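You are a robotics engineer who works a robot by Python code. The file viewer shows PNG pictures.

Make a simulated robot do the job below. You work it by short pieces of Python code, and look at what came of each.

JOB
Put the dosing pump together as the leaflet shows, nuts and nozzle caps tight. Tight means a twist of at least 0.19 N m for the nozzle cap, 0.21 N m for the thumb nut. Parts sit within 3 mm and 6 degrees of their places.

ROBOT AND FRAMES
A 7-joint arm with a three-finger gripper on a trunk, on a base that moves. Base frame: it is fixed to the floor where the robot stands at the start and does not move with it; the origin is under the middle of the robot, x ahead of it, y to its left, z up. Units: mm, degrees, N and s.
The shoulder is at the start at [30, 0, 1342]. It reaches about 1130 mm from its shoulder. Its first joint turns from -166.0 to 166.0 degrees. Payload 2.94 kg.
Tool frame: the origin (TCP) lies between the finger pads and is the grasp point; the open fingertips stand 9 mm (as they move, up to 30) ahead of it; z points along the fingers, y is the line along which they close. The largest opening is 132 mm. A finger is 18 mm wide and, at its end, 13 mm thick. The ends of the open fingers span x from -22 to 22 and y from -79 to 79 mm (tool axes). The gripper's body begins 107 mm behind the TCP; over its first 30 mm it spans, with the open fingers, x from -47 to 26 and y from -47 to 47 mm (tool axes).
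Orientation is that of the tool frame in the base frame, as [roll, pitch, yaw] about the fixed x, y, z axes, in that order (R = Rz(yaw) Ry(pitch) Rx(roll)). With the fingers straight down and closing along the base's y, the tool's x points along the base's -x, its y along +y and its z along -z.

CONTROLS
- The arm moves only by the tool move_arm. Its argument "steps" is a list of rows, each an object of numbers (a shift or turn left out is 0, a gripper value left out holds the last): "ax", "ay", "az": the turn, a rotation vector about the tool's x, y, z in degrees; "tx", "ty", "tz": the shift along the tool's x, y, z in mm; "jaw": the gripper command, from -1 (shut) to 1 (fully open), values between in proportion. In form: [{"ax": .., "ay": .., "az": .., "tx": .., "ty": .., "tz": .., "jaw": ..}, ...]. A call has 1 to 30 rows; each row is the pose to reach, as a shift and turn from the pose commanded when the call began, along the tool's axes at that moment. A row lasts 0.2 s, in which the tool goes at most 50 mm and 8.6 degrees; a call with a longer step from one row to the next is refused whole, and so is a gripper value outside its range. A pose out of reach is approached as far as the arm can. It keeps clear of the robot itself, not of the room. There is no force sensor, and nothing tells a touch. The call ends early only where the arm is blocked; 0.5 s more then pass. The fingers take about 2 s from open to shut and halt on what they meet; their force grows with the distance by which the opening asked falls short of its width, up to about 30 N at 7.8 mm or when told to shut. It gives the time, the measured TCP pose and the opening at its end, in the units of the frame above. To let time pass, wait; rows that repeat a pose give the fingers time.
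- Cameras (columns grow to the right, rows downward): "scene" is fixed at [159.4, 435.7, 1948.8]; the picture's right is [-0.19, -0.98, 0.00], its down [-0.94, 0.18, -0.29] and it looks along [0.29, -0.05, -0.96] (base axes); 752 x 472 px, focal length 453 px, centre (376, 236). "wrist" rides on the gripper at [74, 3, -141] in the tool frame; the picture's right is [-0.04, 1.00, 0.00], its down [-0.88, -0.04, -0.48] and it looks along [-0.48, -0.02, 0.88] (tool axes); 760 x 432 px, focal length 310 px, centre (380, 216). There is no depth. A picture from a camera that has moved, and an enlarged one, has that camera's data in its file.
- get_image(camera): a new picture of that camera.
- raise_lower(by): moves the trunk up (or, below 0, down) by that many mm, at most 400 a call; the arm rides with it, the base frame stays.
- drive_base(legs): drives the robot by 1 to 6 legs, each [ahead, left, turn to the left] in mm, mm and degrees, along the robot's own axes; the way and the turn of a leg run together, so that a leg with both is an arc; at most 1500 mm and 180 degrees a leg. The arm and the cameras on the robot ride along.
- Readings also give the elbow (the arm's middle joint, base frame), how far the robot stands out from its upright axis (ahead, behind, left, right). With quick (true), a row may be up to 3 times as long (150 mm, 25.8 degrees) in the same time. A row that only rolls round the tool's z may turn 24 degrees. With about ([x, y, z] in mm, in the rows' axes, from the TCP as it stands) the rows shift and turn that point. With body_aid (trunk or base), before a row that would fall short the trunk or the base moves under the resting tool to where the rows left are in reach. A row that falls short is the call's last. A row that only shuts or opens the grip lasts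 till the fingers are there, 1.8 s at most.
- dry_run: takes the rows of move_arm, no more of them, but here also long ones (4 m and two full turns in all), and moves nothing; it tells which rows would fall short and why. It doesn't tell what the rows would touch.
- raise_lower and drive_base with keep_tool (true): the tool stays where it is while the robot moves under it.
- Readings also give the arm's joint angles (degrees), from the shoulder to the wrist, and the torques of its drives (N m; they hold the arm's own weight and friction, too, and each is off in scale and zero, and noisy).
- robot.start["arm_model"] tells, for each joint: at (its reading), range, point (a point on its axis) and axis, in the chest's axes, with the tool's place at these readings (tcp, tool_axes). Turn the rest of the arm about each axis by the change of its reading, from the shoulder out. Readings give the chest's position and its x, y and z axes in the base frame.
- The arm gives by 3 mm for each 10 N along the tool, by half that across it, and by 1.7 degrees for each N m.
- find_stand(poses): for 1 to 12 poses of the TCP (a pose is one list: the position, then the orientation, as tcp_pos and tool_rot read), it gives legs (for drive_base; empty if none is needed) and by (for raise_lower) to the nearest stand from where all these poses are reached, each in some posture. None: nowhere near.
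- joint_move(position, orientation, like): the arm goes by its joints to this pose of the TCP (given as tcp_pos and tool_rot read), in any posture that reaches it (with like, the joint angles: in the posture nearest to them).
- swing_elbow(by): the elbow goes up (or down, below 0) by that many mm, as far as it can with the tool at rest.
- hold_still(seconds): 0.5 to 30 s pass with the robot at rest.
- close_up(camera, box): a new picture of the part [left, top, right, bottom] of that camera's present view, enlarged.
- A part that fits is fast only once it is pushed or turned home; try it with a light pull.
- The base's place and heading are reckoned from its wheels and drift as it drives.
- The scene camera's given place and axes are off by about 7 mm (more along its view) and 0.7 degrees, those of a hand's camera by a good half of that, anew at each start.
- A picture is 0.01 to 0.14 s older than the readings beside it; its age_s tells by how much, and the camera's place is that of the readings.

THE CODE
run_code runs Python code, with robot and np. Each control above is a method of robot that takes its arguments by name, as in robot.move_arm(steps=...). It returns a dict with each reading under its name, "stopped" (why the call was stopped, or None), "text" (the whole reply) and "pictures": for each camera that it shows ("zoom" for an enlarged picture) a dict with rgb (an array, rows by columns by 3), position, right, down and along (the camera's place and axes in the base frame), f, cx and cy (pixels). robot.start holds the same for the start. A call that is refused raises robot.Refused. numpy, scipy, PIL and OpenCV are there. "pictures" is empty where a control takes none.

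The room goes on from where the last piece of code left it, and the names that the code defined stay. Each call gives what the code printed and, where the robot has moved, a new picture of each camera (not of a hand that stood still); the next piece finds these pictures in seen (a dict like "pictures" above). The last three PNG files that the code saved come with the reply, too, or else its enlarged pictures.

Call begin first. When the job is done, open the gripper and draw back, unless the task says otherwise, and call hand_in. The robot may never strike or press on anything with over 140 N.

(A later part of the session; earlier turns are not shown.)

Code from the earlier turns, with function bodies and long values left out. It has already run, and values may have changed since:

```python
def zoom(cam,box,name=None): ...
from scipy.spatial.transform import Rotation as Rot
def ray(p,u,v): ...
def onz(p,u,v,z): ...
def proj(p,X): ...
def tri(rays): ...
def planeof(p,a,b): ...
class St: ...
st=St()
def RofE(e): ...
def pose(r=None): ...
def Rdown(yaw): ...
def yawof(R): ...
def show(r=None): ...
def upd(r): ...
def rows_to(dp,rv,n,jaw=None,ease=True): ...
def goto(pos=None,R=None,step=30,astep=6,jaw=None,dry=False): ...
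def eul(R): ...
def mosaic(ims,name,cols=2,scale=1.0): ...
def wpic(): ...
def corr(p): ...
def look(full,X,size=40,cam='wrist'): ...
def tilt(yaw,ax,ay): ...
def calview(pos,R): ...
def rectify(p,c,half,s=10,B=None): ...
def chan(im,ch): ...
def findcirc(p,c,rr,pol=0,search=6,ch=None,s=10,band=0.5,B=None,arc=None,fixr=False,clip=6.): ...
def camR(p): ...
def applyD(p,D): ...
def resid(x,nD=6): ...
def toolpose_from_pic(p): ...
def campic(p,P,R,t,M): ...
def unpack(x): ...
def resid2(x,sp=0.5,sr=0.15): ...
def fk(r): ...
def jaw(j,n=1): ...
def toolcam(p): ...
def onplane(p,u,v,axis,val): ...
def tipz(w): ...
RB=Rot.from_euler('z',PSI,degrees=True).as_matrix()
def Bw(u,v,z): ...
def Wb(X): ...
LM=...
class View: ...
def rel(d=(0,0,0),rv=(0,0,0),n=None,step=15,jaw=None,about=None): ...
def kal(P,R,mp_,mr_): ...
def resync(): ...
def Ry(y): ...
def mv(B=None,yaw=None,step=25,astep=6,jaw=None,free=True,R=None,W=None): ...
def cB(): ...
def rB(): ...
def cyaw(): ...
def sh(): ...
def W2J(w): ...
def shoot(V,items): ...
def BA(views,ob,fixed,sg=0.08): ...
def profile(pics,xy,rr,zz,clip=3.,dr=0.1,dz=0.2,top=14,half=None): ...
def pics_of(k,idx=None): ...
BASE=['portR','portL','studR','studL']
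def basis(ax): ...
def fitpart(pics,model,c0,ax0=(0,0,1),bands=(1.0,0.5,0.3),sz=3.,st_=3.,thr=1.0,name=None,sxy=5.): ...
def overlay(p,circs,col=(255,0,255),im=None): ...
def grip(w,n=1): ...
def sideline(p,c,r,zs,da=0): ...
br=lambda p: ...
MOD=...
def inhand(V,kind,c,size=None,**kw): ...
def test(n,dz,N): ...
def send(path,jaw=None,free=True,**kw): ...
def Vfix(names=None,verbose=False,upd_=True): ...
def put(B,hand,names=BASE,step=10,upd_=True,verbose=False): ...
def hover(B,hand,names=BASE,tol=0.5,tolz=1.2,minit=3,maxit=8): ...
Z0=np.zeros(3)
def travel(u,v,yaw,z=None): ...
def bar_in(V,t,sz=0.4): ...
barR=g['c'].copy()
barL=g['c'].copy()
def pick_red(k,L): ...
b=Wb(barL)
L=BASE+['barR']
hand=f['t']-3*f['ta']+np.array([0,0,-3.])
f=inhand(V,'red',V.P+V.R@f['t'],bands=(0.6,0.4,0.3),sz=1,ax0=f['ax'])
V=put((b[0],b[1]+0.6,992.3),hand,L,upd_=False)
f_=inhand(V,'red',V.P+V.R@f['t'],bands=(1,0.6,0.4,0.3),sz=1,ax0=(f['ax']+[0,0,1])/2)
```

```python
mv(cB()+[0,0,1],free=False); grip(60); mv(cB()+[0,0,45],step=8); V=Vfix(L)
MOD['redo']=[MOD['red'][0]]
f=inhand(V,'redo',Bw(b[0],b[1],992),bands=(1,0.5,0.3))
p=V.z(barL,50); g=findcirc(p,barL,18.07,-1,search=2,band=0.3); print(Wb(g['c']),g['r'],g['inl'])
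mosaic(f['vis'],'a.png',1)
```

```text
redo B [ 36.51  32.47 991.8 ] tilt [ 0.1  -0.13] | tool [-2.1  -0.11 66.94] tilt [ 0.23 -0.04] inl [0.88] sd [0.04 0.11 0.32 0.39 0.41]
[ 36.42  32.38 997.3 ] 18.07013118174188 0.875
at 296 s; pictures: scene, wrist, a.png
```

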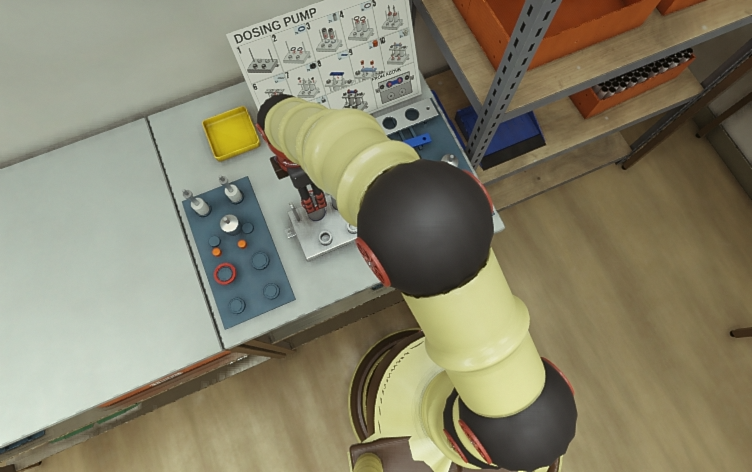

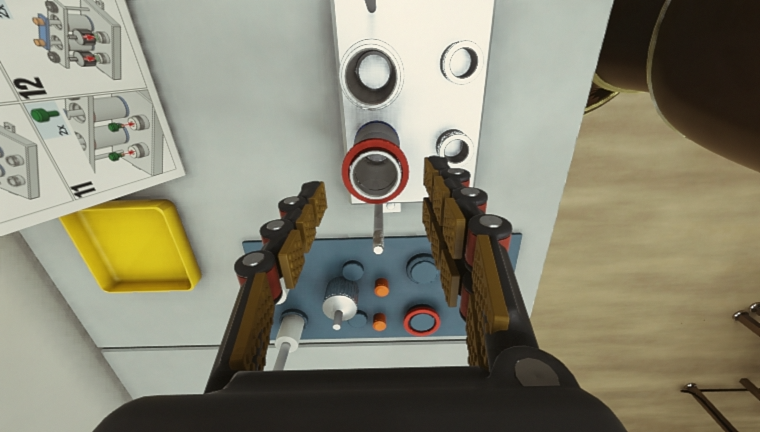

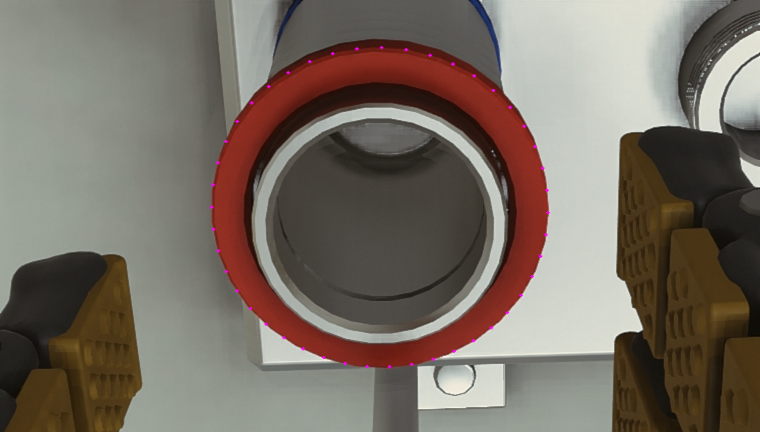

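```python
barL=g['c'].copy(); LM['barL']['c']=barL
st.e=np.zeros(3); st.C=np.diag([0.4,0.45]); SE=0.45
def rho(dist,n=1):
    if dist<0.02: return 1.
    return (0.92 if dist<0.35 else 0.75 if dist<1.5 else 0.6 if dist<9 else 0.3)**(n if n<3 else 3)
def predict(dist,ang=0,n=1,r=None):
    r=rho(dist+ang*3,n) if r is None else r; A=np.diag([1,r]); st.e=st.e*r
    st.C=A@st.C@A.T+np.diag([(0.006*dist)**2+(0.006*ang)**2+0.004,SE*(1-r*r)])
def kal(P,R,mp_,mr_):
    H=np.ones(2); K=st.C@H/(H@st.C@H+mp_); y=P-st.cP-st.e
    st.cP=st.cP+K[0]*y; st.e=st.e+K[1]*y; st.C=st.C-np.outer(K,H@st.C)
    k=st.vr/(st.vr+mr_); st.cR=Rot.from_rotvec(k*Rot.from_matrix(R@st.cR.T).as_rotvec()).as_matrix()@st.cR; st.vr*=1-k
def resync():
    P,R=pose(); st.cP=P+st.bias; st.cR=R; st.e=np.zeros(3); st.C=np.diag([1.5,SE]); st.vr=0.03
def send(path,jaw=None,free=True,**kw):
    rows=[]
    for i,(P,R) in enumerate(path):
        dp=st.cR.T@(P-st.cP); rv=Rot.from_matrix(st.cR.T@R).as_rotvec(degrees=True); rv[np.abs(rv)<1e-6]=0
        row=dict(zip(('tx','ty','tz','ax','ay','az'),map(float,np.r_[dp,rv])))
        if jaw is not None: row['jaw']=float(jaw if np.isscalar(jaw) else jaw[i])
        rows.append(row)
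    r=upd(robot.move_arm(steps=rows,**kw))
    if jaw is not None: st.jaw=rows[-1]['jaw']
    P,R=path[-1]; dist=np.linalg.norm(P-st.cP); ang=np.degrees(Rot.from_matrix(R@st.cR.T).magnitude())
    st.cP,st.cR=np.array(P,float),R; predict(dist,ang,len(rows)); st.vr+=(0.0004*dist)**2+(0.002*ang)**2
    if r['stopped']: resync()
    elif free:
        P,R=pose(); kal(P+st.bias,R,0.5,0.03)
    return r
def grip(w,n=1):
    j=W2J(w); st.jaw=j; r=upd(robot.move_arm(steps=[{'jaw':j}]*n)); predict(0,r=0.4); return r
def Vfix(names=None,verbose=False,upd_=True):
    V=View().fix(names,verbose=verbose)
    if upd_: kal(V.P,V.R,*((0.01,0.005) if len(V.obs)>2 else (0.03,0.02) if len(V.obs)==2 else (0.12,0.03) if V.obs else (0.4,0.03)))
    return V
def put(B,hand,names=BASE,step=10,upd_=True,verbose=False):
    W=Bw(*B)-st.cR@hand; d=np.linalg.norm(W-st.cP-st.e); W=W-st.e*rho(d,int(np.ceil(d/step)))
    mv(W=W,step=step,free=False)
    V=Vfix(names,verbose=verbose,upd_=upd_); X=Wb(V.P+V.R@hand); V.err=X-np.array(B); V.X=X
    print('at',X,'err',V.err,'e',RB.T@st.e,'tilt',np.round(np.degrees(RB.T@V.R[:,2])[:2],2),'n',len(V.used),'w',st.r['gripper_width'],'tq',st.r['joint torques'])
    return V
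def hover(B,hand,names=BASE,tol=0.45,tolz=0.9,minit=3,maxit=9):
    for i in range(maxit):
        up=3.*max(0,minit-1-i); V=put(np.array(B,float)+[0,0,up],hand,names)
        if i+1>=minit and np.hypot(*V.err[:2])<tol and abs(V.err[2])<tolz: break
    return V
def pick_red(k,L):
    c=Wb(LM[k]['c']); travel(c[0],c[1],90); grip(60)
    mv((c[0],c[1],965),90); V=put((c[0],c[1],945),Z0,L); V=hover((c[0],c[1],921),Z0,L,tol=0.6,tolz=0.8,minit=2)
    grip(43.5); sh()
    V=Vfix(L,upd_=False); f1=inhand(V,'red',Bw(c[0],c[1],901.6),sz=1,bands=(1.2,0.6,0.4,0.3))
    mv(cB()+[0,0,25],step=5); V=Vfix(L); f2=inhand(V,'red',V.P+V.R@f1['t'],sz=1,bands=(0.6,0.4,0.3)); del LM[k]
    mosaic(f1['vis']+f2['vis'],'a.png'); return f1,f2
f1,f2=pick_red('red2',['red1post','blue1post','blue2post','or1','or2','cap1'])
```

```text
at [-16.64 283.42 943.47] err [-1.39 -1.15 -1.53] e [-0.59 -0.48 -0.75] tilt [-0.    0.07] n 5 w 60.0 tq [-0.75, -39.38, -22.44, -13.46, -0.08, 0.07, -0.26]
at [-15.85 285.26 925.59] err [-0.6   0.69  1.59] e [-0.41  0.39  0.92] tilt [-0.01  0.08] n 5 w 60.0 tq [-0.74, -39.76, -22.05, -13.35, -0.14, -0.01, -0.16]
at [-15.58 284.   920.44] err [-0.33 -0.57 -0.56] e [-0.49 -0.18  0.14] tilt [-0.03  0.08] n 5 w 60.0 tq [-0.85, -40.21, -21.96, -12.85, -0.17, -0.02, -0.18]
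at [-15.08 283.77 921.71] err [ 0.17 -0.8   0.71] e [-0.24 -0.74  0.64] tilt [0.01 0.11] n 5 w 60.0 tq [-1.1, -39.63, -21.81, -12.95, -0.14, 0.18, -0.12]
at [-14.17 284.39 921.44] err [ 1.08 -0.17  0.44] e [ 0.63 -0.69  0.81] tilt [0.   0.09] n 5 w 60.0 tq [-0.75, -40.42, -22.43, -13.25, -0.18, 0.03, -0.22]
at [-14.74 284.31 921.31] err [ 0.51 -0.26  0.31] e [ 0.86 -0.71  0.84] tilt [0.03 0.12] n 5 w 60.0 tq [-0.89, -40.08, -22.49, -13.47, -0.25, -0.02, -0.18]
cmd [-15.63 285.03 920.45] 89.7 read-cmd [-0.31 -0.12  0.95] rot [-0.08  0.   -0.13] w 49.1 J7 -53.0 tq [-1.25, -39.08, -22.7, -13.78, -0.01, 0.13, -0.17]
red B [-15.59 284.66 901.67] tilt [ 1.59 -0.41] | tool [-0.1   0.13 19.67] tilt [ 0.39 -1.53] inl [0.69, 1.0] sd [0.04 0.13 0.34 0.34 0.28]
red B [-16.6  285.44 927.33] tilt [ 1.44 -0.24] | tool [-0.08  0.1  19.74] tilt [ 0.23 -1.35] inl [0.7, 1.0] sd [0.03 0.12 0.31 0.32 0.29]
at 307 s; pictures: scene, wrist, a.png
```

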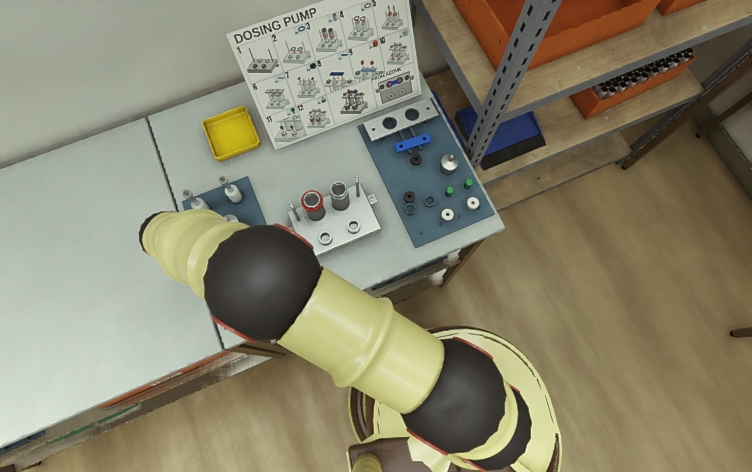

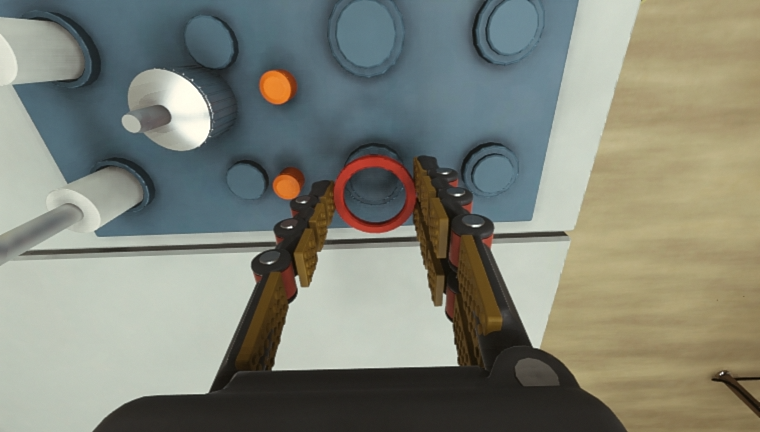

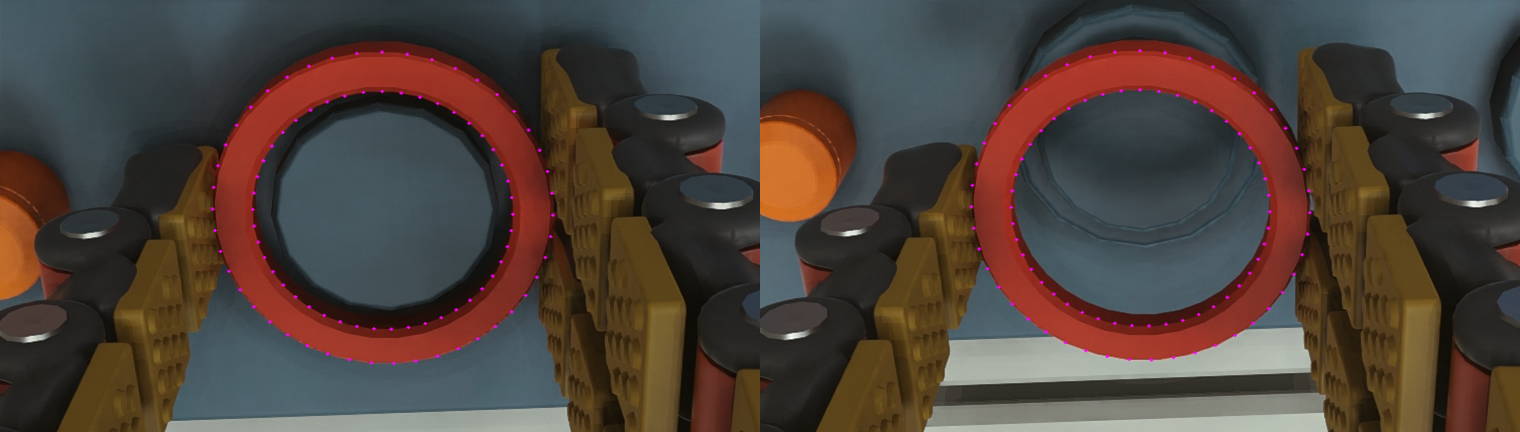

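```python
hand=f2['t']-3*f2['ta']-[0,0,3.]; b=Wb(barR); L=BASE+['barL']
travel(0,130,0,1085); mv((b[0],b[1],1085),-90); mv((b[0],b[1],1045),-90)
V=hover((b[0],b[1],1004.8),hand,L,tol=0.4); print(V.used); f=inhand(V,'red',V.P+V.R@f2['t'],sz=0.5,bands=(0.5,0.3))
V=put((b[0],b[1],1001.5),hand,L); 
V=put((b[0],b[1],997.5),hand,L,upd_=False); f_=inhand(V,'redo',V.P+V.R@f2['t'],sz=0.5,bands=(0.8,0.5,0.3))
mosaic(f['vis']+f_['vis'],'a.png',2)
```

```text
at [  37.34  -31.96 1009.82] err [ 0.98  0.52 -0.98] e [ 0.52  0.29 -0.48] tilt [-0.1  -0.13] n 4 w 49.1 tq [-1.45, -33.02, -21.71, -14.74, -0.21, -0.15, -0.19]
at [  36.61  -32.49 1008.46] err [ 0.25 -0.01  0.66] e [0.46 0.17 0.16] tilt [ 0.02 -0.1 ] n 4 w 49.1 tq [-1.15, -33.59, -21.7, -14.15, -0.24, -0.06, -0.19]
at [  36.7   -32.23 1003.63] err [ 0.34  0.25 -1.17] e [ 0.51  0.29 -0.73] tilt [-0.   -0.13] n 4 w 49.1 tq [-1.06, -33.1, -21.66, -14.29, -0.17, -0.1, -0.22]
at [  36.67  -31.95 1004.77] err [ 0.31  0.54 -0.03] e [ 0.59  0.6  -0.57] tilt [ 0.06 -0.11] n 4 w 49.1 tq [-1.11, -32.95, -21.7, -14.23, -0.16, 0.04, -0.22]
at [  36.45  -32.12 1005.02] err [0.09 0.36 0.22] e [ 0.5   0.73 -0.27] tilt [ 0.03 -0.14] n 4 w 49.1 tq [-0.86, -33.35, -21.68, -14.38, -0.16, -0.11, -0.25]
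['portR', 'portL', 'studR', 'barL']
red B [  36.38  -32.18 1004.69] tilt [-1.01  0.46] | tool [-0.15  0.1  20.07] tilt [ 0.32 -0.98] inl [0.63, 0.34] sd [0.05 0.13 0.33 0.38 0.34]
at [  36.14  -33.21 1002.26] err [-0.22 -0.72  0.76] e [ 0.14 -0.1   0.41] tilt [ 0.01 -0.11] n 4 w 49.1 tq [-0.83, -32.56, -21.99, -14.5, -0.26, 0.06, -0.1]
at [ 36.75 -32.67 996.97] err [ 0.39 -0.18 -0.53] e [ 0.08 -0.06  0.25] tilt [-0.05 -0.13] n 4 w 49.1 tq [-1.01, -34.09, -21.72, -14.16, -0.08, -0.15, -0.22]
redo B [ 36.61 -32.82 996.49] tilt [-1.13  0.57] | tool [-0.24  0.04 20.22] tilt [ 0.45 -1.18] inl [0.64] sd [0.06 0.14 0.35 0.35 0.4 ]
at 321 s; pictures: scene, wrist, a.png
```

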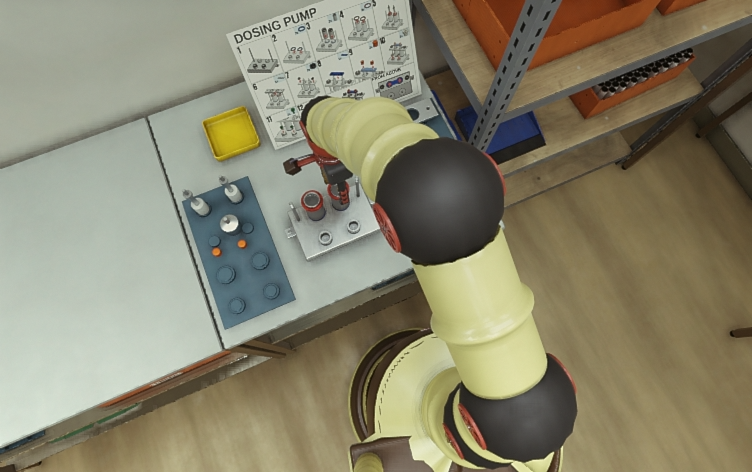

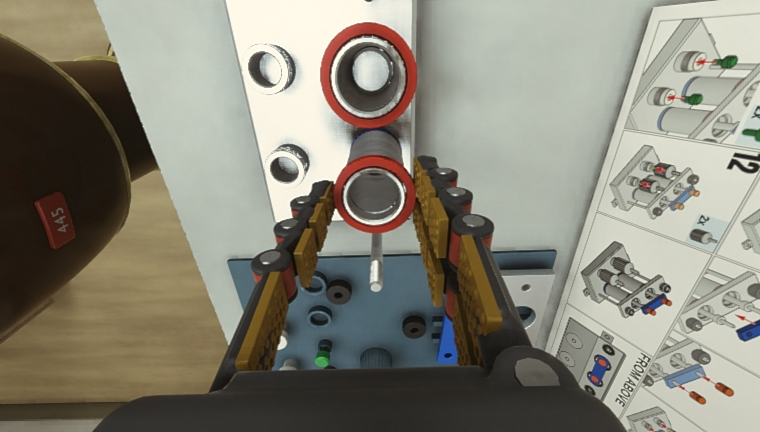

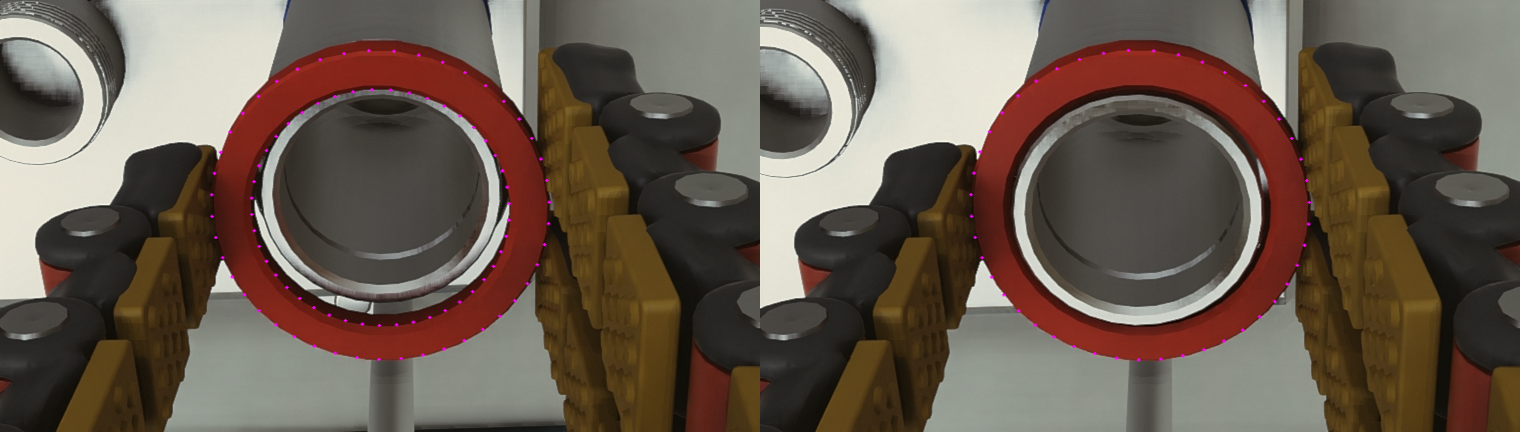

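```python
V=put((b[0],b[1],993),hand,L,upd_=False); grip(60); mv(cB()+[0,0,45],step=8); V=Vfix(L)
f=inhand(V,'redo',Bw(b[0],b[1],992),bands=(1,0.5,0.3))
p=V.z(barR,50); g=findcirc(p,barR,18.07,-1,search=2,band=0.3); print(Wb(g['c']),g['r'],g['inl']); barR=g['c'].copy(); LM['barR']['c']=barR
MOD['pis']=[dict(r=2.97,dz=0,pol=0),dict(r=9.95,dz=-21.05,pol=0,arc=[(-130,130)]),dict(r=14.92,dz=-82.7,pol=-1,arc=[(-140,140)]),dict(r=15,dz=-125.2,pol=0,arc=[(-75,75)])]
c=Wb(LM['pis1']['c']); L=['cap1','or1','or2','red1post','red2post']
travel(c[0],c[1],0,1090); grip(34); mv((c[0],c[1],1090),90); V=put((c[0],c[1],1060),Z0,L); print(V.used)
V=hover((c[0],c[1],1004.8),Z0,L,tol=0.5,tolz=1.2,minit=2); print(V.used)
f0=inhand(V,'pis',Bw(*c),bands=(0.5,0.3),sz=0.3,thr=0.4)
mosaic(f['vis']+f0['vis'],'a.png',2)
```

```text
at [ 36.49 -33.18 993.24] err [ 0.13 -0.69  0.24] e [ 0.05 -0.04  0.15] tilt [-0.02 -0.12] n 4 w 49.1 tq [-0.38, -33.9, -21.67, -14.2, -0.14, -0.02, -0.22]
redo B [ 36.5  -33.21 991.43] tilt [0.12 0.2 ] | tool [-0.28  0.46 65.57] tilt [0.5  0.37] inl [0.78] sd [0.04 0.1  0.32 0.41 0.49]
[ 36.36 -32.57 997.3 ] 18.095291397507875 1.0
at [ 164.36  199.66 1058.58] err [ 0.56 -0.19 -1.42] e [ 0.26 -0.09 -0.63] tilt [-0.39  0.01] n 5 w 33.6 tq [-1.05, -46.21, -25.43, -17.21, -0.16, 0.02, -0.23]
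['cap1', 'or1', 'or2', 'red1post', 'red2post']
at [ 163.65  199.07 1008.17] err [-0.15 -0.78  0.37] e [-0.08 -0.44  0.19] tilt [-0.42  0.04] n 5 w 33.6 tq [-0.74, -46.53, -25.31, -17.43, -0.21, 0.12, -0.17]
at [ 163.91  199.33 1005.11] err [ 0.1  -0.52  0.31] e [ 0.03 -0.64  0.33] tilt [-0.36  0.05] n 5 w 33.6 tq [-0.69, -47.08, -25.37, -17.07, -0.1, 0.04, -0.24]
at [ 163.39  200.02 1004.75] err [-0.42  0.17 -0.05] e [-0.29 -0.35  0.21] tilt [-0.38  0.06] n 5 w 33.6 tq [-1.2, -45.79, -25.49, -17.06, -0.23, 0.07, -0.18]
['cap1', 'or1', 'or2', 'red1post', 'red2post']
pis B [ 163.89  199.55 1013.78] tilt [ 0.04 -0.04] | tool [ 0.47 -0.45 -9.03] tilt [-0.01  0.34] inl [0.8, 0.99, 0.79, 0.2] sd [0.04 0.12 0.22 0.06 0.04]
at 337 s; pictures: scene, wrist, a.png
```

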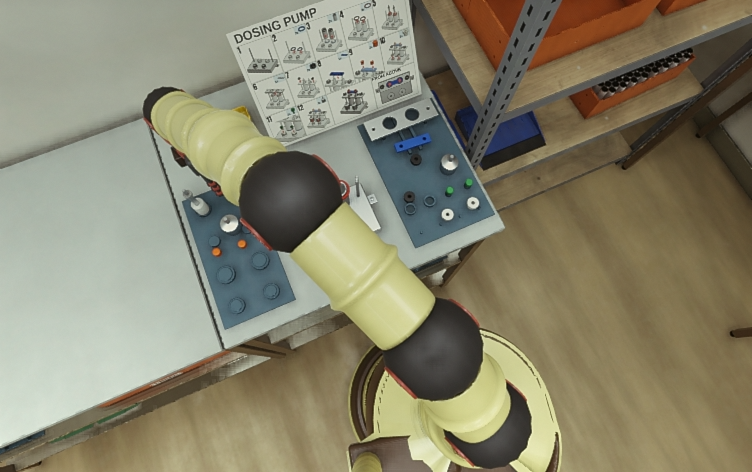

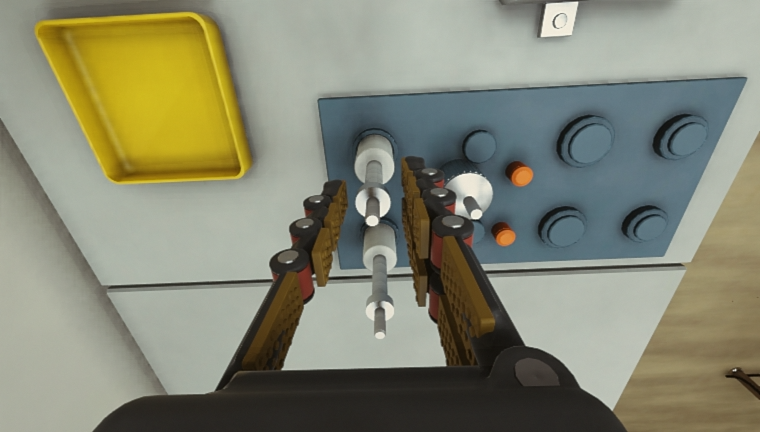

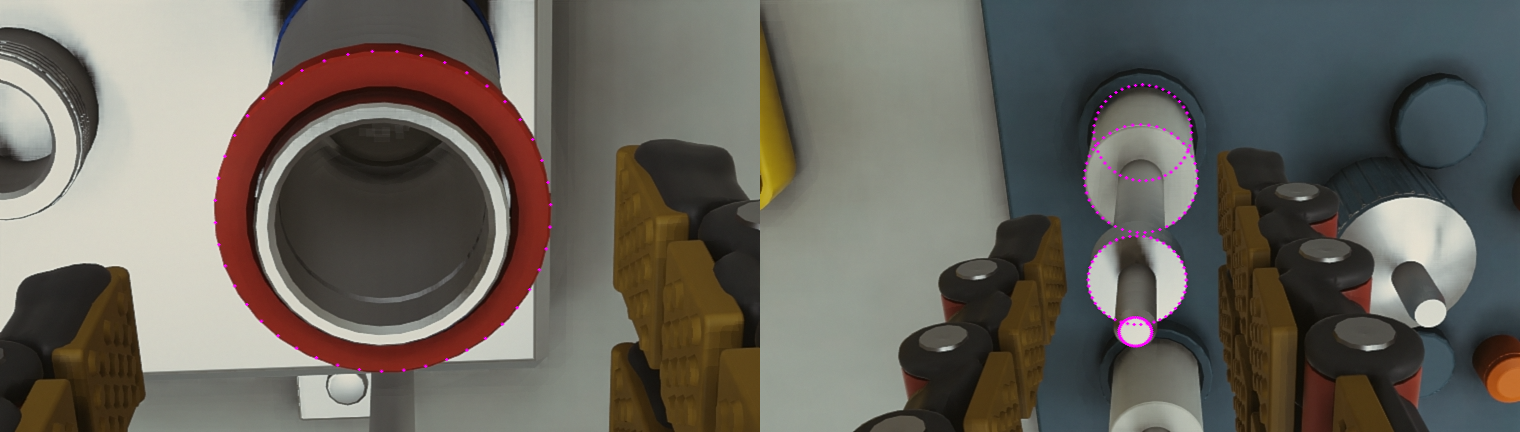

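```python
def pis_in(V,t,ta=(0,0,-1),s1=1.5,s2=5):
    c=V.P+V.R@t; ax=V.R@np.array(ta,float)
    p=V.z(c-ax*45,62,False)
    g1=findcirc(p,c,2.97,0,search=s1,band=0.25,fixr=True,clip=3); g2=findcirc(p,c-ax*82.7,14.92,-1,search=s2,band=0.3,fixr=True,clip=3)
    ax=g1['c']-g2['c']; ax/=np.linalg.norm(ax)
    f=fitpart([p],MOD['pis'],g1['c'],ax,bands=(0.4,0.3),sz=0.25,thr=0.4); f['t']=V.R.T@(f['c']-V.P); f['ta']=V.R.T@f['ax']; f['bot']=f['t']-126.2*f['ta']
    print('pis B',Wb(f['c']),'tilt',np.degrees(RB.T@f['ax'])[:2],'| tool',f['t'],'tilt',np.degrees(f['ta'])[:2],'bot',f['bot'],'inl',f['inl'],g1['inl'],g2['inl'])
    return f
grip(11); sh(); V=Vfix(L,upd_=False); t=f0['t'].copy(); t[1]=0; t[2]=(V.R.T@(Bw(*c)-V.P))[2]; f1=pis_in(V,t)
mv(cB()+[0,0,20],step=4); V=Vfix(L); f2=pis_in(V,f1['t'],f1['ta']); sh()
mosaic(f1['vis']+f2['vis'],'a.png',2)
```

```text
cmd [ 163.69  200.37 1004.54] 89.5 read-cmd [-0.18  1.07 -0.84] rot [-0.14 -0.58  0.02] w 19.3 J7 -66.7 tq [-0.83, -46.79, -25.19, -16.79, -0.19, 0.01, -0.22]
pis B [ 162.8   199.71 1013.58] tilt [-0.52 -0.05] | tool [ 1.17  0.31 -9.08] tilt [0.34 0.47] bot [  0.42  -0.72 117.11] inl [0.96, 0.8, 0.64, 0.32] 0.975 0.6416666666666667
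pis B [ 163.58  198.66 1033.29] tilt [-0.44 -0.19] | tool [ 1.26  0.28 -9.27] tilt [0.38 0.34] bot [  0.42  -0.47 116.93] inl [1.0, 0.82, 0.62, 0.42] 1.0 0.6666666666666666
cmd [ 163.76  200.23 1024.39] 89.5 read-cmd [1.16 0.17 1.51] rot [-0.09 -0.47  0.02] w 19.3 J7 -66.8 tq [-0.39, -45.64, -25.86, -16.91, -0.06, 0.16, -0.26]
at 339 s; pictures: scene, wrist, a.png
```

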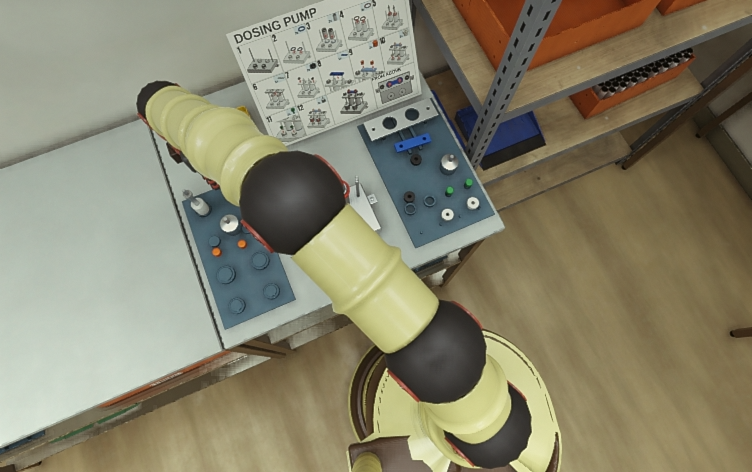

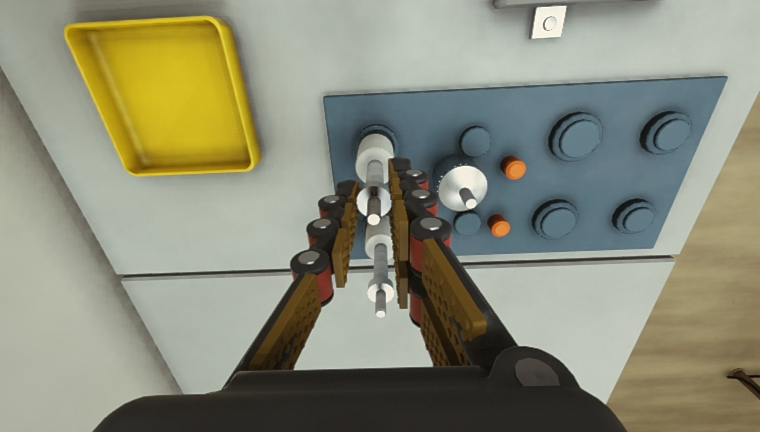

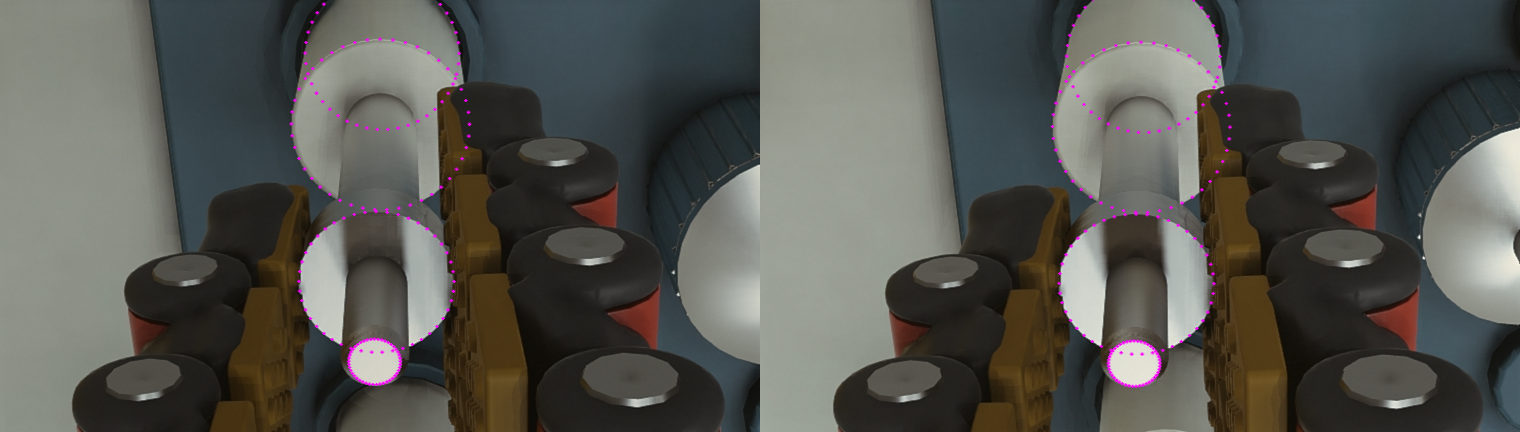

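```python
del LM['pis1']
def pis_in(V,t,ta=(0,0,-1),s1=1.5,s2=5):
    c=V.P+V.R@t; ax=V.R@np.array(ta,float)
    p=V.z(c-ax*55,74,False)
    g1=findcirc(p,c,2.97,0,search=s1,band=0.25,fixr=True,clip=3); g2=findcirc(p,c-ax*82.7,14.92,-1,search=s2,band=0.3,fixr=True,clip=3)
    ax=g1['c']-g2['c']; ax/=np.linalg.norm(ax)
    f=fitpart([p],MOD['pis'],g1['c'],ax,bands=(0.4,0.3),sz=0.25,thr=0.4); f['t']=V.R.T@(f['c']-V.P); f['ta']=V.R.T@f['ax']; f['bot']=f['t']-126.2*f['ta']
    print('pis B',Wb(f['c']),'tilt',np.degrees(RB.T@f['ax'])[:2],'| tool',f['t'],'tilt',np.degrees(f['ta'])[:2],'bot',f['bot'],'inl',f['inl'],g1['inl'],g2['inl'])
    return f
b=Wb(barL); L=BASE+['barR']
mv(cB()*[1,1,0]+[0,0,1165],step=15); mv((b[0],b[1],1165),90,step=18); V=Vfix(L,True); f3=pis_in(V,f2['t'],f2['ta'],1,2)
hand=f3['bot'].copy(); hand[2]=117.1
V=hover((b[0],b[1],999.3),hand,L,tol=0.35); f4=pis_in(V,f3['t'],f3['ta'],1,2)
mosaic(f3['vis']+f4['vis'],'a.png',2)
```

```text
miss studR None
  miss studL (np.float64(2.8), np.float64(0.14), np.float64(0.38))
  fix ['portR', 'portL', 'barR'] e [ 0.09 -1.29  0.46  0.1   0.    0.05] maxres 1.2
pis B [  36.35   32.82 1174.02] tilt [-0.15 -0.5 ] | tool [ 1.31  0.25 -9.33] tilt [ 0.56 -0.01] bot [  0.08   0.27 116.87] inl [1.0, 0.7, 0.37, 0.2] 1.0 0.44166666666666665
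at [  38.72   30.72 1005.95] err [ 2.3  -1.66  0.65] e [ 1.12 -0.76  0.32] tilt [ 0.14 -0.1 ] n 3 w 19.3 tq [-1.17, -31.57, -22.13, -16.79, -0.28, -0.01, -0.16]
at [  37.12   31.15 1003.15] err [ 0.7  -1.24  0.85] e [ 1.06 -1.27  0.77] tilt [ 0.19 -0.1 ] n 3 w 19.3 tq [-0.81, -31.51, -22.18, -16.53, -0.21, 0.11, -0.21]
at [ 34.99  32.85 999.33] err [-1.43  0.46  0.03] e [-0.42 -0.37  0.48] tilt [ 0.17 -0.12] n 3 w 19.3 tq [-0.75, -31.66, -22.05, -16.43, 0.0, 0.14, -0.3]
at [ 35.84  31.8  999.47] err [-0.58 -0.58  0.17] e [-0.65 -0.67  0.43] tilt [ 0.13 -0.08] n 3 w 19.3 tq [-0.59, -30.9, -22.13, -16.7, -0.25, 0.07, -0.17]
at [ 36.4   31.68 999.08] err [-0.02 -0.71 -0.22] e [-0.49 -0.98  0.16] tilt [ 0.13 -0.12] n 3 w 19.3 tq [-0.85, -31.14, -21.97, -16.87, -0.23, -0.06, -0.23]
at [ 36.54  31.96 999.1 ] err [ 0.12 -0.42 -0.2 ] e [-0.32 -1.02 -0.03] tilt [ 0.17 -0.11] n 3 w 19.3 tq [-1.04, -30.65, -21.99, -16.99, -0.2, 0.14, -0.21]
at [ 36.83  32.29 999.73] err [ 0.41 -0.09  0.43] e [-0.01 -0.89  0.27] tilt [ 0.17 -0.1 ] n 3 w 19.3 tq [-0.85, -30.67, -21.73, -16.83, -0.18, 0.05, -0.2]
at [ 36.48  32.6  999.88] err [0.05 0.22 0.58] e [-0.07 -0.47  0.64] tilt [ 0.21 -0.11] n 3 w 19.3 tq [-1.12, -31.78, -21.67, -16.54, -0.25, 0.01, -0.22]
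pis B [  35.96   31.56 1126.49] tilt [-0.59 -0.32] | tool [ 1.37  0.31 -9.51] tilt [0.43 0.37] bot [  0.42  -0.51 116.69] inl [1.0, 0.76, 0.38, 0.86] 1.0 0.4083333333333333
at 349 s; pictures: scene, wrist, a.png
```

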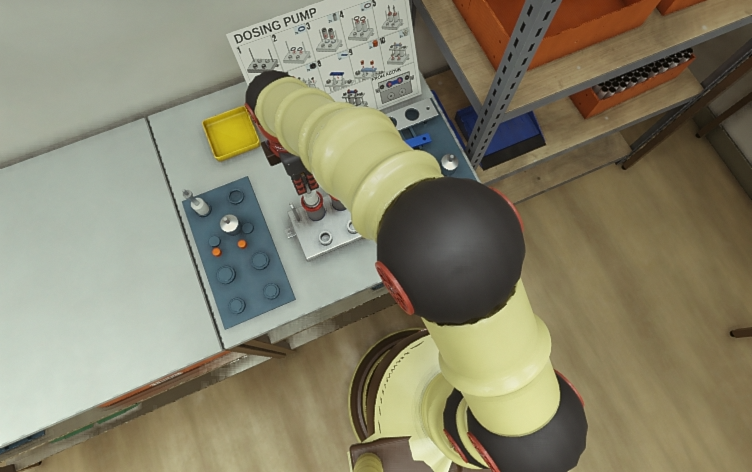

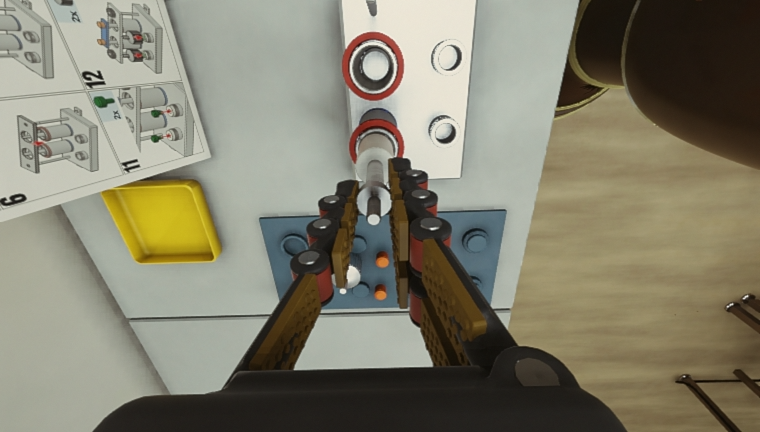

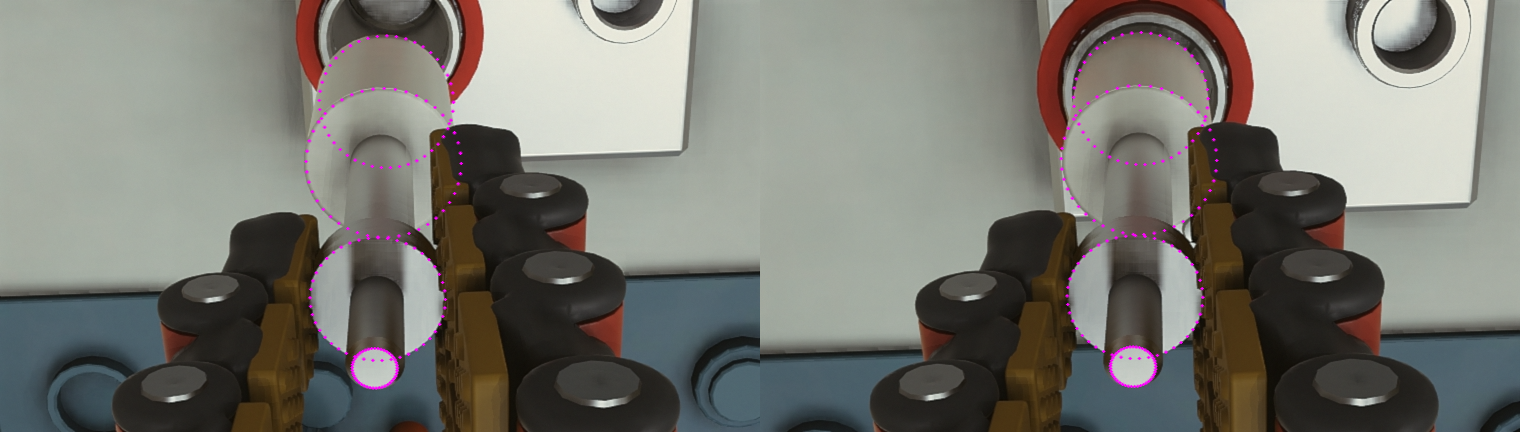

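```python
def slide_piston(f,b,L):
    hand=f['bot'].copy(); hand[2]=117.1
    V=hover((b[0],b[1],999.0),hand,L,tol=0.35,minit=1)
    for z in (996,992,985,975,962,950,938,930):
        s=min(997.3-z,44)/2; h=hand+f['ta']*s
        V=put((b[0],b[1],z+s),h,L,upd_=False,step=7)
        if V.err[2]>2.6: print('resistance'); return V,False
    return V,True
V,ok=slide_piston(f4,b,L); f5=pis_in(V,f4['t'],f4['ta'],1,2)
mosaic(f5['vis'],'a.png',1)
```

```text
at [ 36.82  32.44 999.22] err [0.4  0.06 0.22] e [ 0.31 -0.33  0.65] tilt [ 0.12 -0.09] n 3 w 19.3 tq [-0.57, -31.95, -21.63, -16.59, -0.16, -0.04, -0.24]
at [ 36.37  31.89 998.99] err [-0.06 -0.49 -0.01] e [ 0.18 -0.62  0.48] tilt [ 0.16 -0.1 ] n 3 w 19.3 tq [-0.32, -31.86, -21.61, -16.71, -0.11, 0.04, -0.26]
at [ 36.24  31.48 998.98] err [-0.18 -0.9  -0.02] e [-0.   -1.15  0.34] tilt [ 0.15 -0.1 ] n 3 w 19.3 tq [-0.97, -30.65, -21.58, -16.98, -0.21, 0.15, -0.21]
at [ 36.7   32.49 999.16] err [0.28 0.11 0.16] e [ 0.22 -0.74  0.38] tilt [ 0.15 -0.12] n 3 w 19.3 tq [-1.09, -30.96, -22.3, -17.04, -0.16, 0.2, -0.2]
at [ 35.33  32.37 997.53] err [-1.09 -0.02  0.88] e [ 0.13 -0.45  0.23] tilt [ 0.14 -0.11] n 3 w 19.3 tq [-0.48, -31.44, -21.78, -16.16, -0.1, 0.1, -0.2]
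at [ 35.47  31.66 994.5 ] err [-0.95 -0.73 -0.15] e [ 0.08 -0.27  0.14] tilt [ 0.26 -0.02] n 3 w 19.3 tq [-1.04, -29.83, -21.76, -16.3, -0.18, 0.24, -0.15]
at [ 36.49  31.77 990.86] err [ 0.06 -0.62 -0.29] e [ 0.05 -0.16  0.08] tilt [ 0.16 -0.1 ] n 3 w 19.3 tq [-1.27, -31.56, -22.11, -15.72, -0.18, 0.1, -0.17]
at [ 35.67  31.5  987.33] err [-0.75 -0.89  1.18] e [ 0.   -0.01  0.01] tilt [ 0.11 -0.02] n 4 w 19.3 tq [-1.27, -31.67, -21.44, -15.6, -0.36, 0.25, -0.19]
at [ 36.81  31.65 981.49] err [ 0.38 -0.74  1.84] e [ 0. -0.  0.] tilt [ 0.07 -0.06] n 4 w 19.3 tq [-0.95, -31.16, -21.73, -16.3, -0.19, -0.08, -0.15]
at [ 36.49  31.99 971.93] err [ 0.07 -0.4  -0.07] e [ 0. -0.  0.] tilt [ 0.08 -0.06] n 4 w 19.3 tq [-0.6, -32.84, -21.84, -15.04, -0.2, 0.0, -0.25]
at [ 36.93  31.88 960.71] err [ 0.5  -0.51  0.71] e [ 0. -0.  0.] tilt [ 0.06 -0.05] n 4 w 19.3 tq [-0.88, -32.86, -22.89, -16.52, -0.23, 0.08, -0.19]
at [ 37.    32.04 952.22] err [ 0.58 -0.34  0.22] e [ 0. -0.  0.] tilt [ 0.06 -0.07] n 4 w 19.3 tq [-0.45, -33.78, -21.8, -14.82, -0.11, -0.01, -0.19]
pis B [  36.21   31.26 1056.89] tilt [ 0.04 -2.09] | tool [ 1.5   0.31 -9.57] tilt [ 2.16 -0.1 ] bot [ -3.26   0.54 116.54] inl [1.0, 0.18, 0.16, 0.26] 1.0 0.26666666666666666
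at 357 s; pictures: scene, wrist, a.png
```

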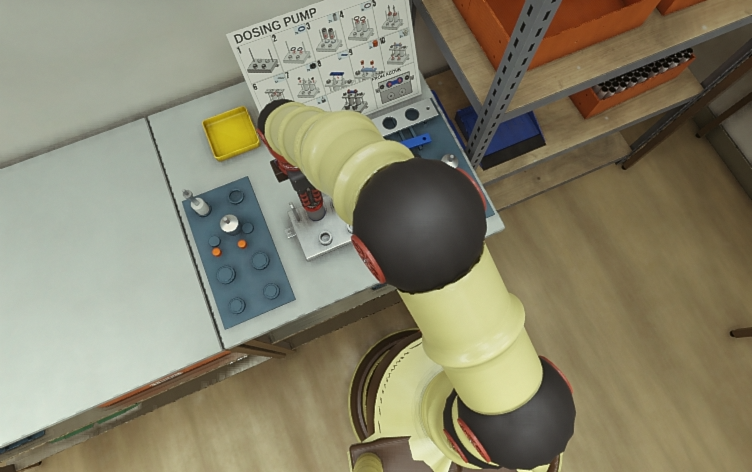

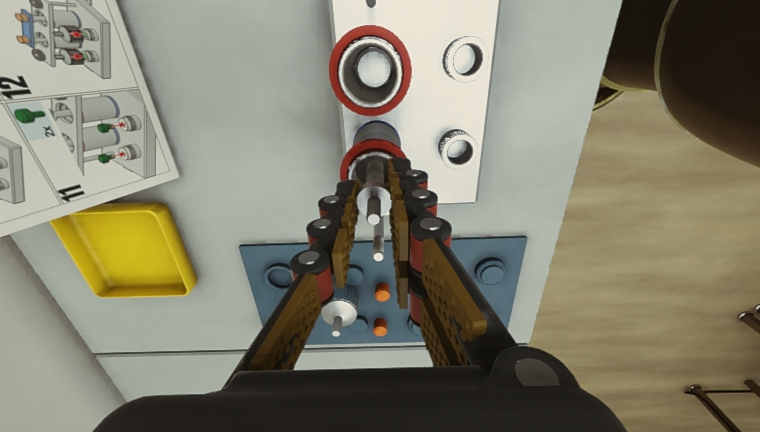

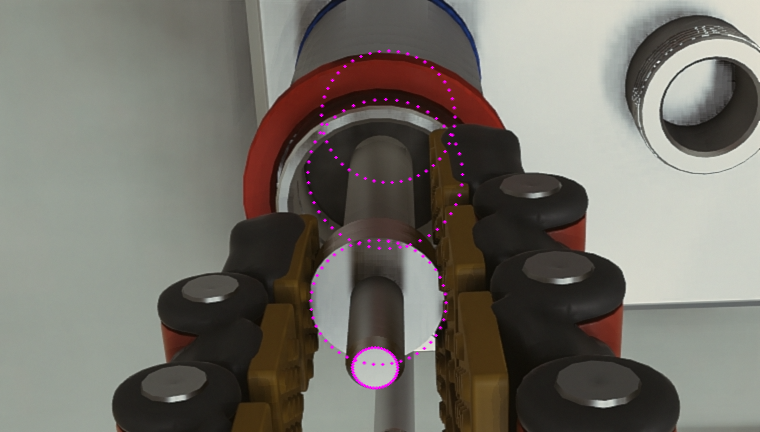

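```python
top=f4['t'].copy(); top[2]=-9.2
V=put((36.2,32.2,1051.5),top,L,upd_=False); V=put((36.2,32.2,1049.5),top,L,upd_=False)
```

```text
at [  36.29   31.8  1052.52] err [ 0.09 -0.4   1.02] e [ 0. -0.  0.] tilt [ 0.07 -0.1 ] n 4 w 19.3 tq [-0.23, -31.31, -20.21, -13.91, -0.18, 0.12, -0.25]
at [  36.09   31.42 1052.51] err [-0.11 -0.78  3.01] e [ 0. -0.  0.] tilt [ 0.16 -0.03] n 4 w 19.3 tq [-0.89, -27.84, -18.56, -12.48, -0.28, 0.03, -0.17]
at 358 s; pictures: scene, wrist, 1661_zoom.png, 1662_zoom.png, 1663_zoom.png
```

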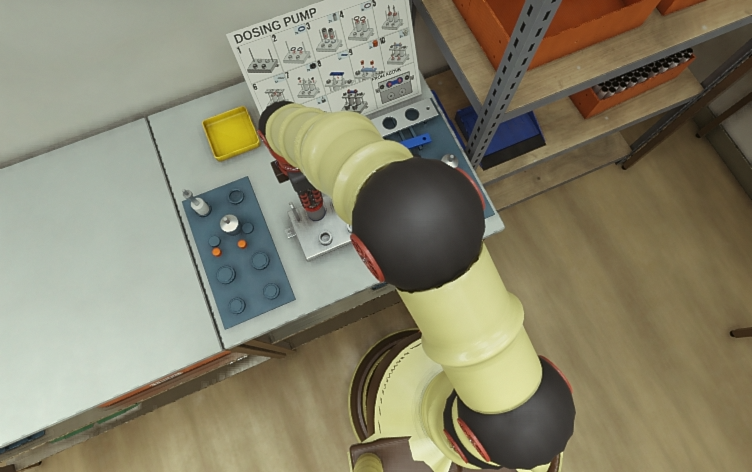

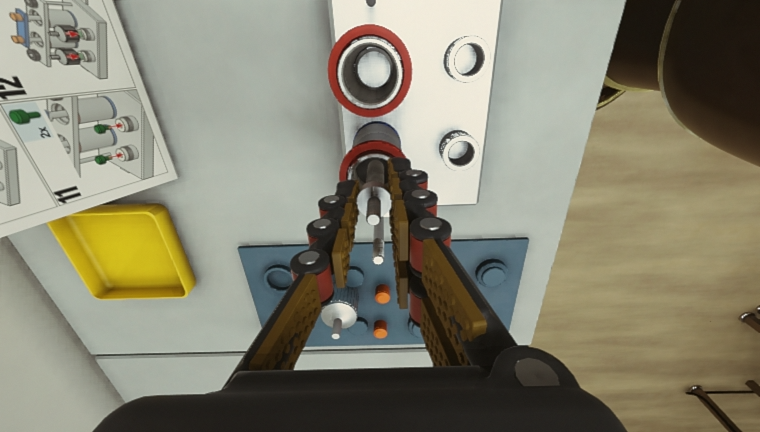

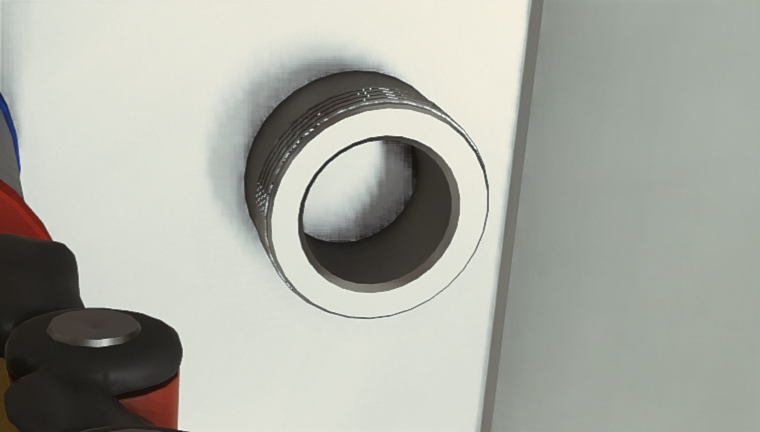

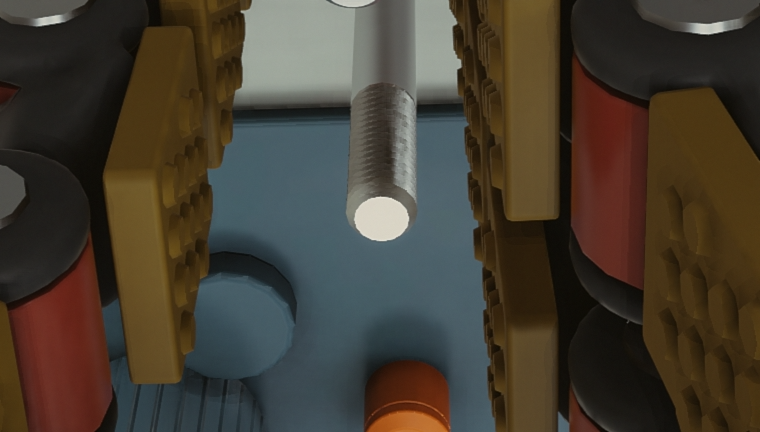

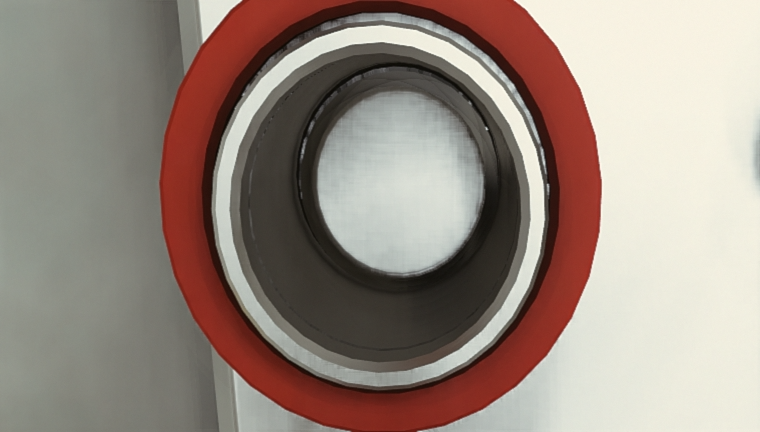

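```python
mv(cB()+[0,0,2.2],free=False); grip(34); mv(cB()+[0,0,70],step=10); SAFE=1112; V=Vfix(L)
p=V.z(Bw(36,32,1052),20); g=findcirc(p,Bw(36,32,1052),2.97,0,search=2,band=0.25,clip=3); print('pinL',Wb(g['c']),g['r'],g['inl']); pinL=g['c'].copy()
c=Wb(LM['pis2']['c']); L=['cap1','or1','or2','red1post','red2post']
travel(c[0],c[1],90); V=put((c[0],c[1],1060),Z0,L); 
V=hover((c[0],c[1],1004.8),Z0,L,tol=0.5,tolz=1.2,minit=2); print(V.used)
f0=inhand(V,'pis',Bw(*c),bands=(0.5,0.3),sz=0.3,thr=0.4)
grip(11); sh(); V=Vfix(L,upd_=False); t=f0['t'].copy(); t[1]=0; t[2]=(V.R.T@(Bw(*c)-V.P))[2]; f1=pis_in(V,t)
mv(cB()+[0,0,25],step=4); V=Vfix(L); f2=pis_in(V,f1['t'],f1['ta']); sh(); del LM['pis2']
mosaic(f1['vis']+f2['vis'],'a.png',2)
```

```text
pinL [  36.18   32.19 1052.  ] 3.0218272494347715 1.0
at [ 162.45  282.65 1060.06] err [-1.47 -2.11  0.06] e [-0.51 -0.72  0.02] tilt [-0.02  0.08] n 5 w 33.6 tq [-1.32, -48.32, -26.15, -17.67, -0.2, 0.03, -0.19]
at [ 162.5   284.49 1005.99] err [-1.42 -0.28 -1.81] e [-0.76 -0.16 -0.94] tilt [-0.02  0.02] n 5 w 33.6 tq [-0.75, -48.15, -25.74, -17.49, -0.05, 0.05, -0.27]
at [ 163.79  284.02 1004.88] err [-0.13 -0.74  0.08] e [-0.54 -0.61 -0.51] tilt [-0.02  0.07] n 5 w 33.6 tq [-0.96, -48.79, -25.66, -17.18, -0.15, -0.02, -0.21]
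at [ 164.05  284.7  1004.98] err [ 0.13 -0.06  0.18] e [-0.31 -0.51 -0.25] tilt [-0.    0.04] n 5 w 33.6 tq [-1.1, -48.6, -26.72, -17.75, -0.26, 0.1, -0.14]
['cap1', 'or1', 'or2', 'red1post', 'red2post']
pis B [ 164.04  284.65 1013.66] tilt [ 0.01 -0.09] | tool [ 0.04  0.01 -8.67] tilt [ 0.04 -0.  ] inl [0.95, 0.92, 0.81, 0.4] sd [0.04 0.12 0.22 0.06 0.04]
cmd [ 164.36  285.21 1005.23] 90.0 read-cmd [-0.14  1.34  0.87] rot [-0.15  0.08  0.05] w 19.4 J7 -61.4 tq [-0.73, -48.17, -26.12, -17.71, 0.04, 0.2, -0.24]
pis B [ 163.16  285.57 1013.49] tilt [-0.08  0.07] | tool [ 0.16  0.21 -7.76] tilt [0.03 0.17] bot [  0.08  -0.17 118.43] inl [0.93, 0.77, 0.7, 0.48] 0.8666666666666667 0.6166666666666667
pis B [ 163.17  285.47 1037.38] tilt [-0.04 -0.03] | tool [ 0.27  0.23 -7.98] tilt [0.06 0.17] bot [  0.14  -0.14 118.22] inl [0.97, 0.84, 0.65, 1.0] 1.0 0.6
cmd [ 164.05  285.38 1029.96] 90.0 read-cmd [ 0.01  0.9  -1.06] rot [-0.03  0.16  0.05] w 19.4 J7 -61.5 tq [-0.11, -48.17, -26.05, -17.98, -0.07, 0.19, -0.26]
at 372 s; pictures: scene, wrist, a.png
```

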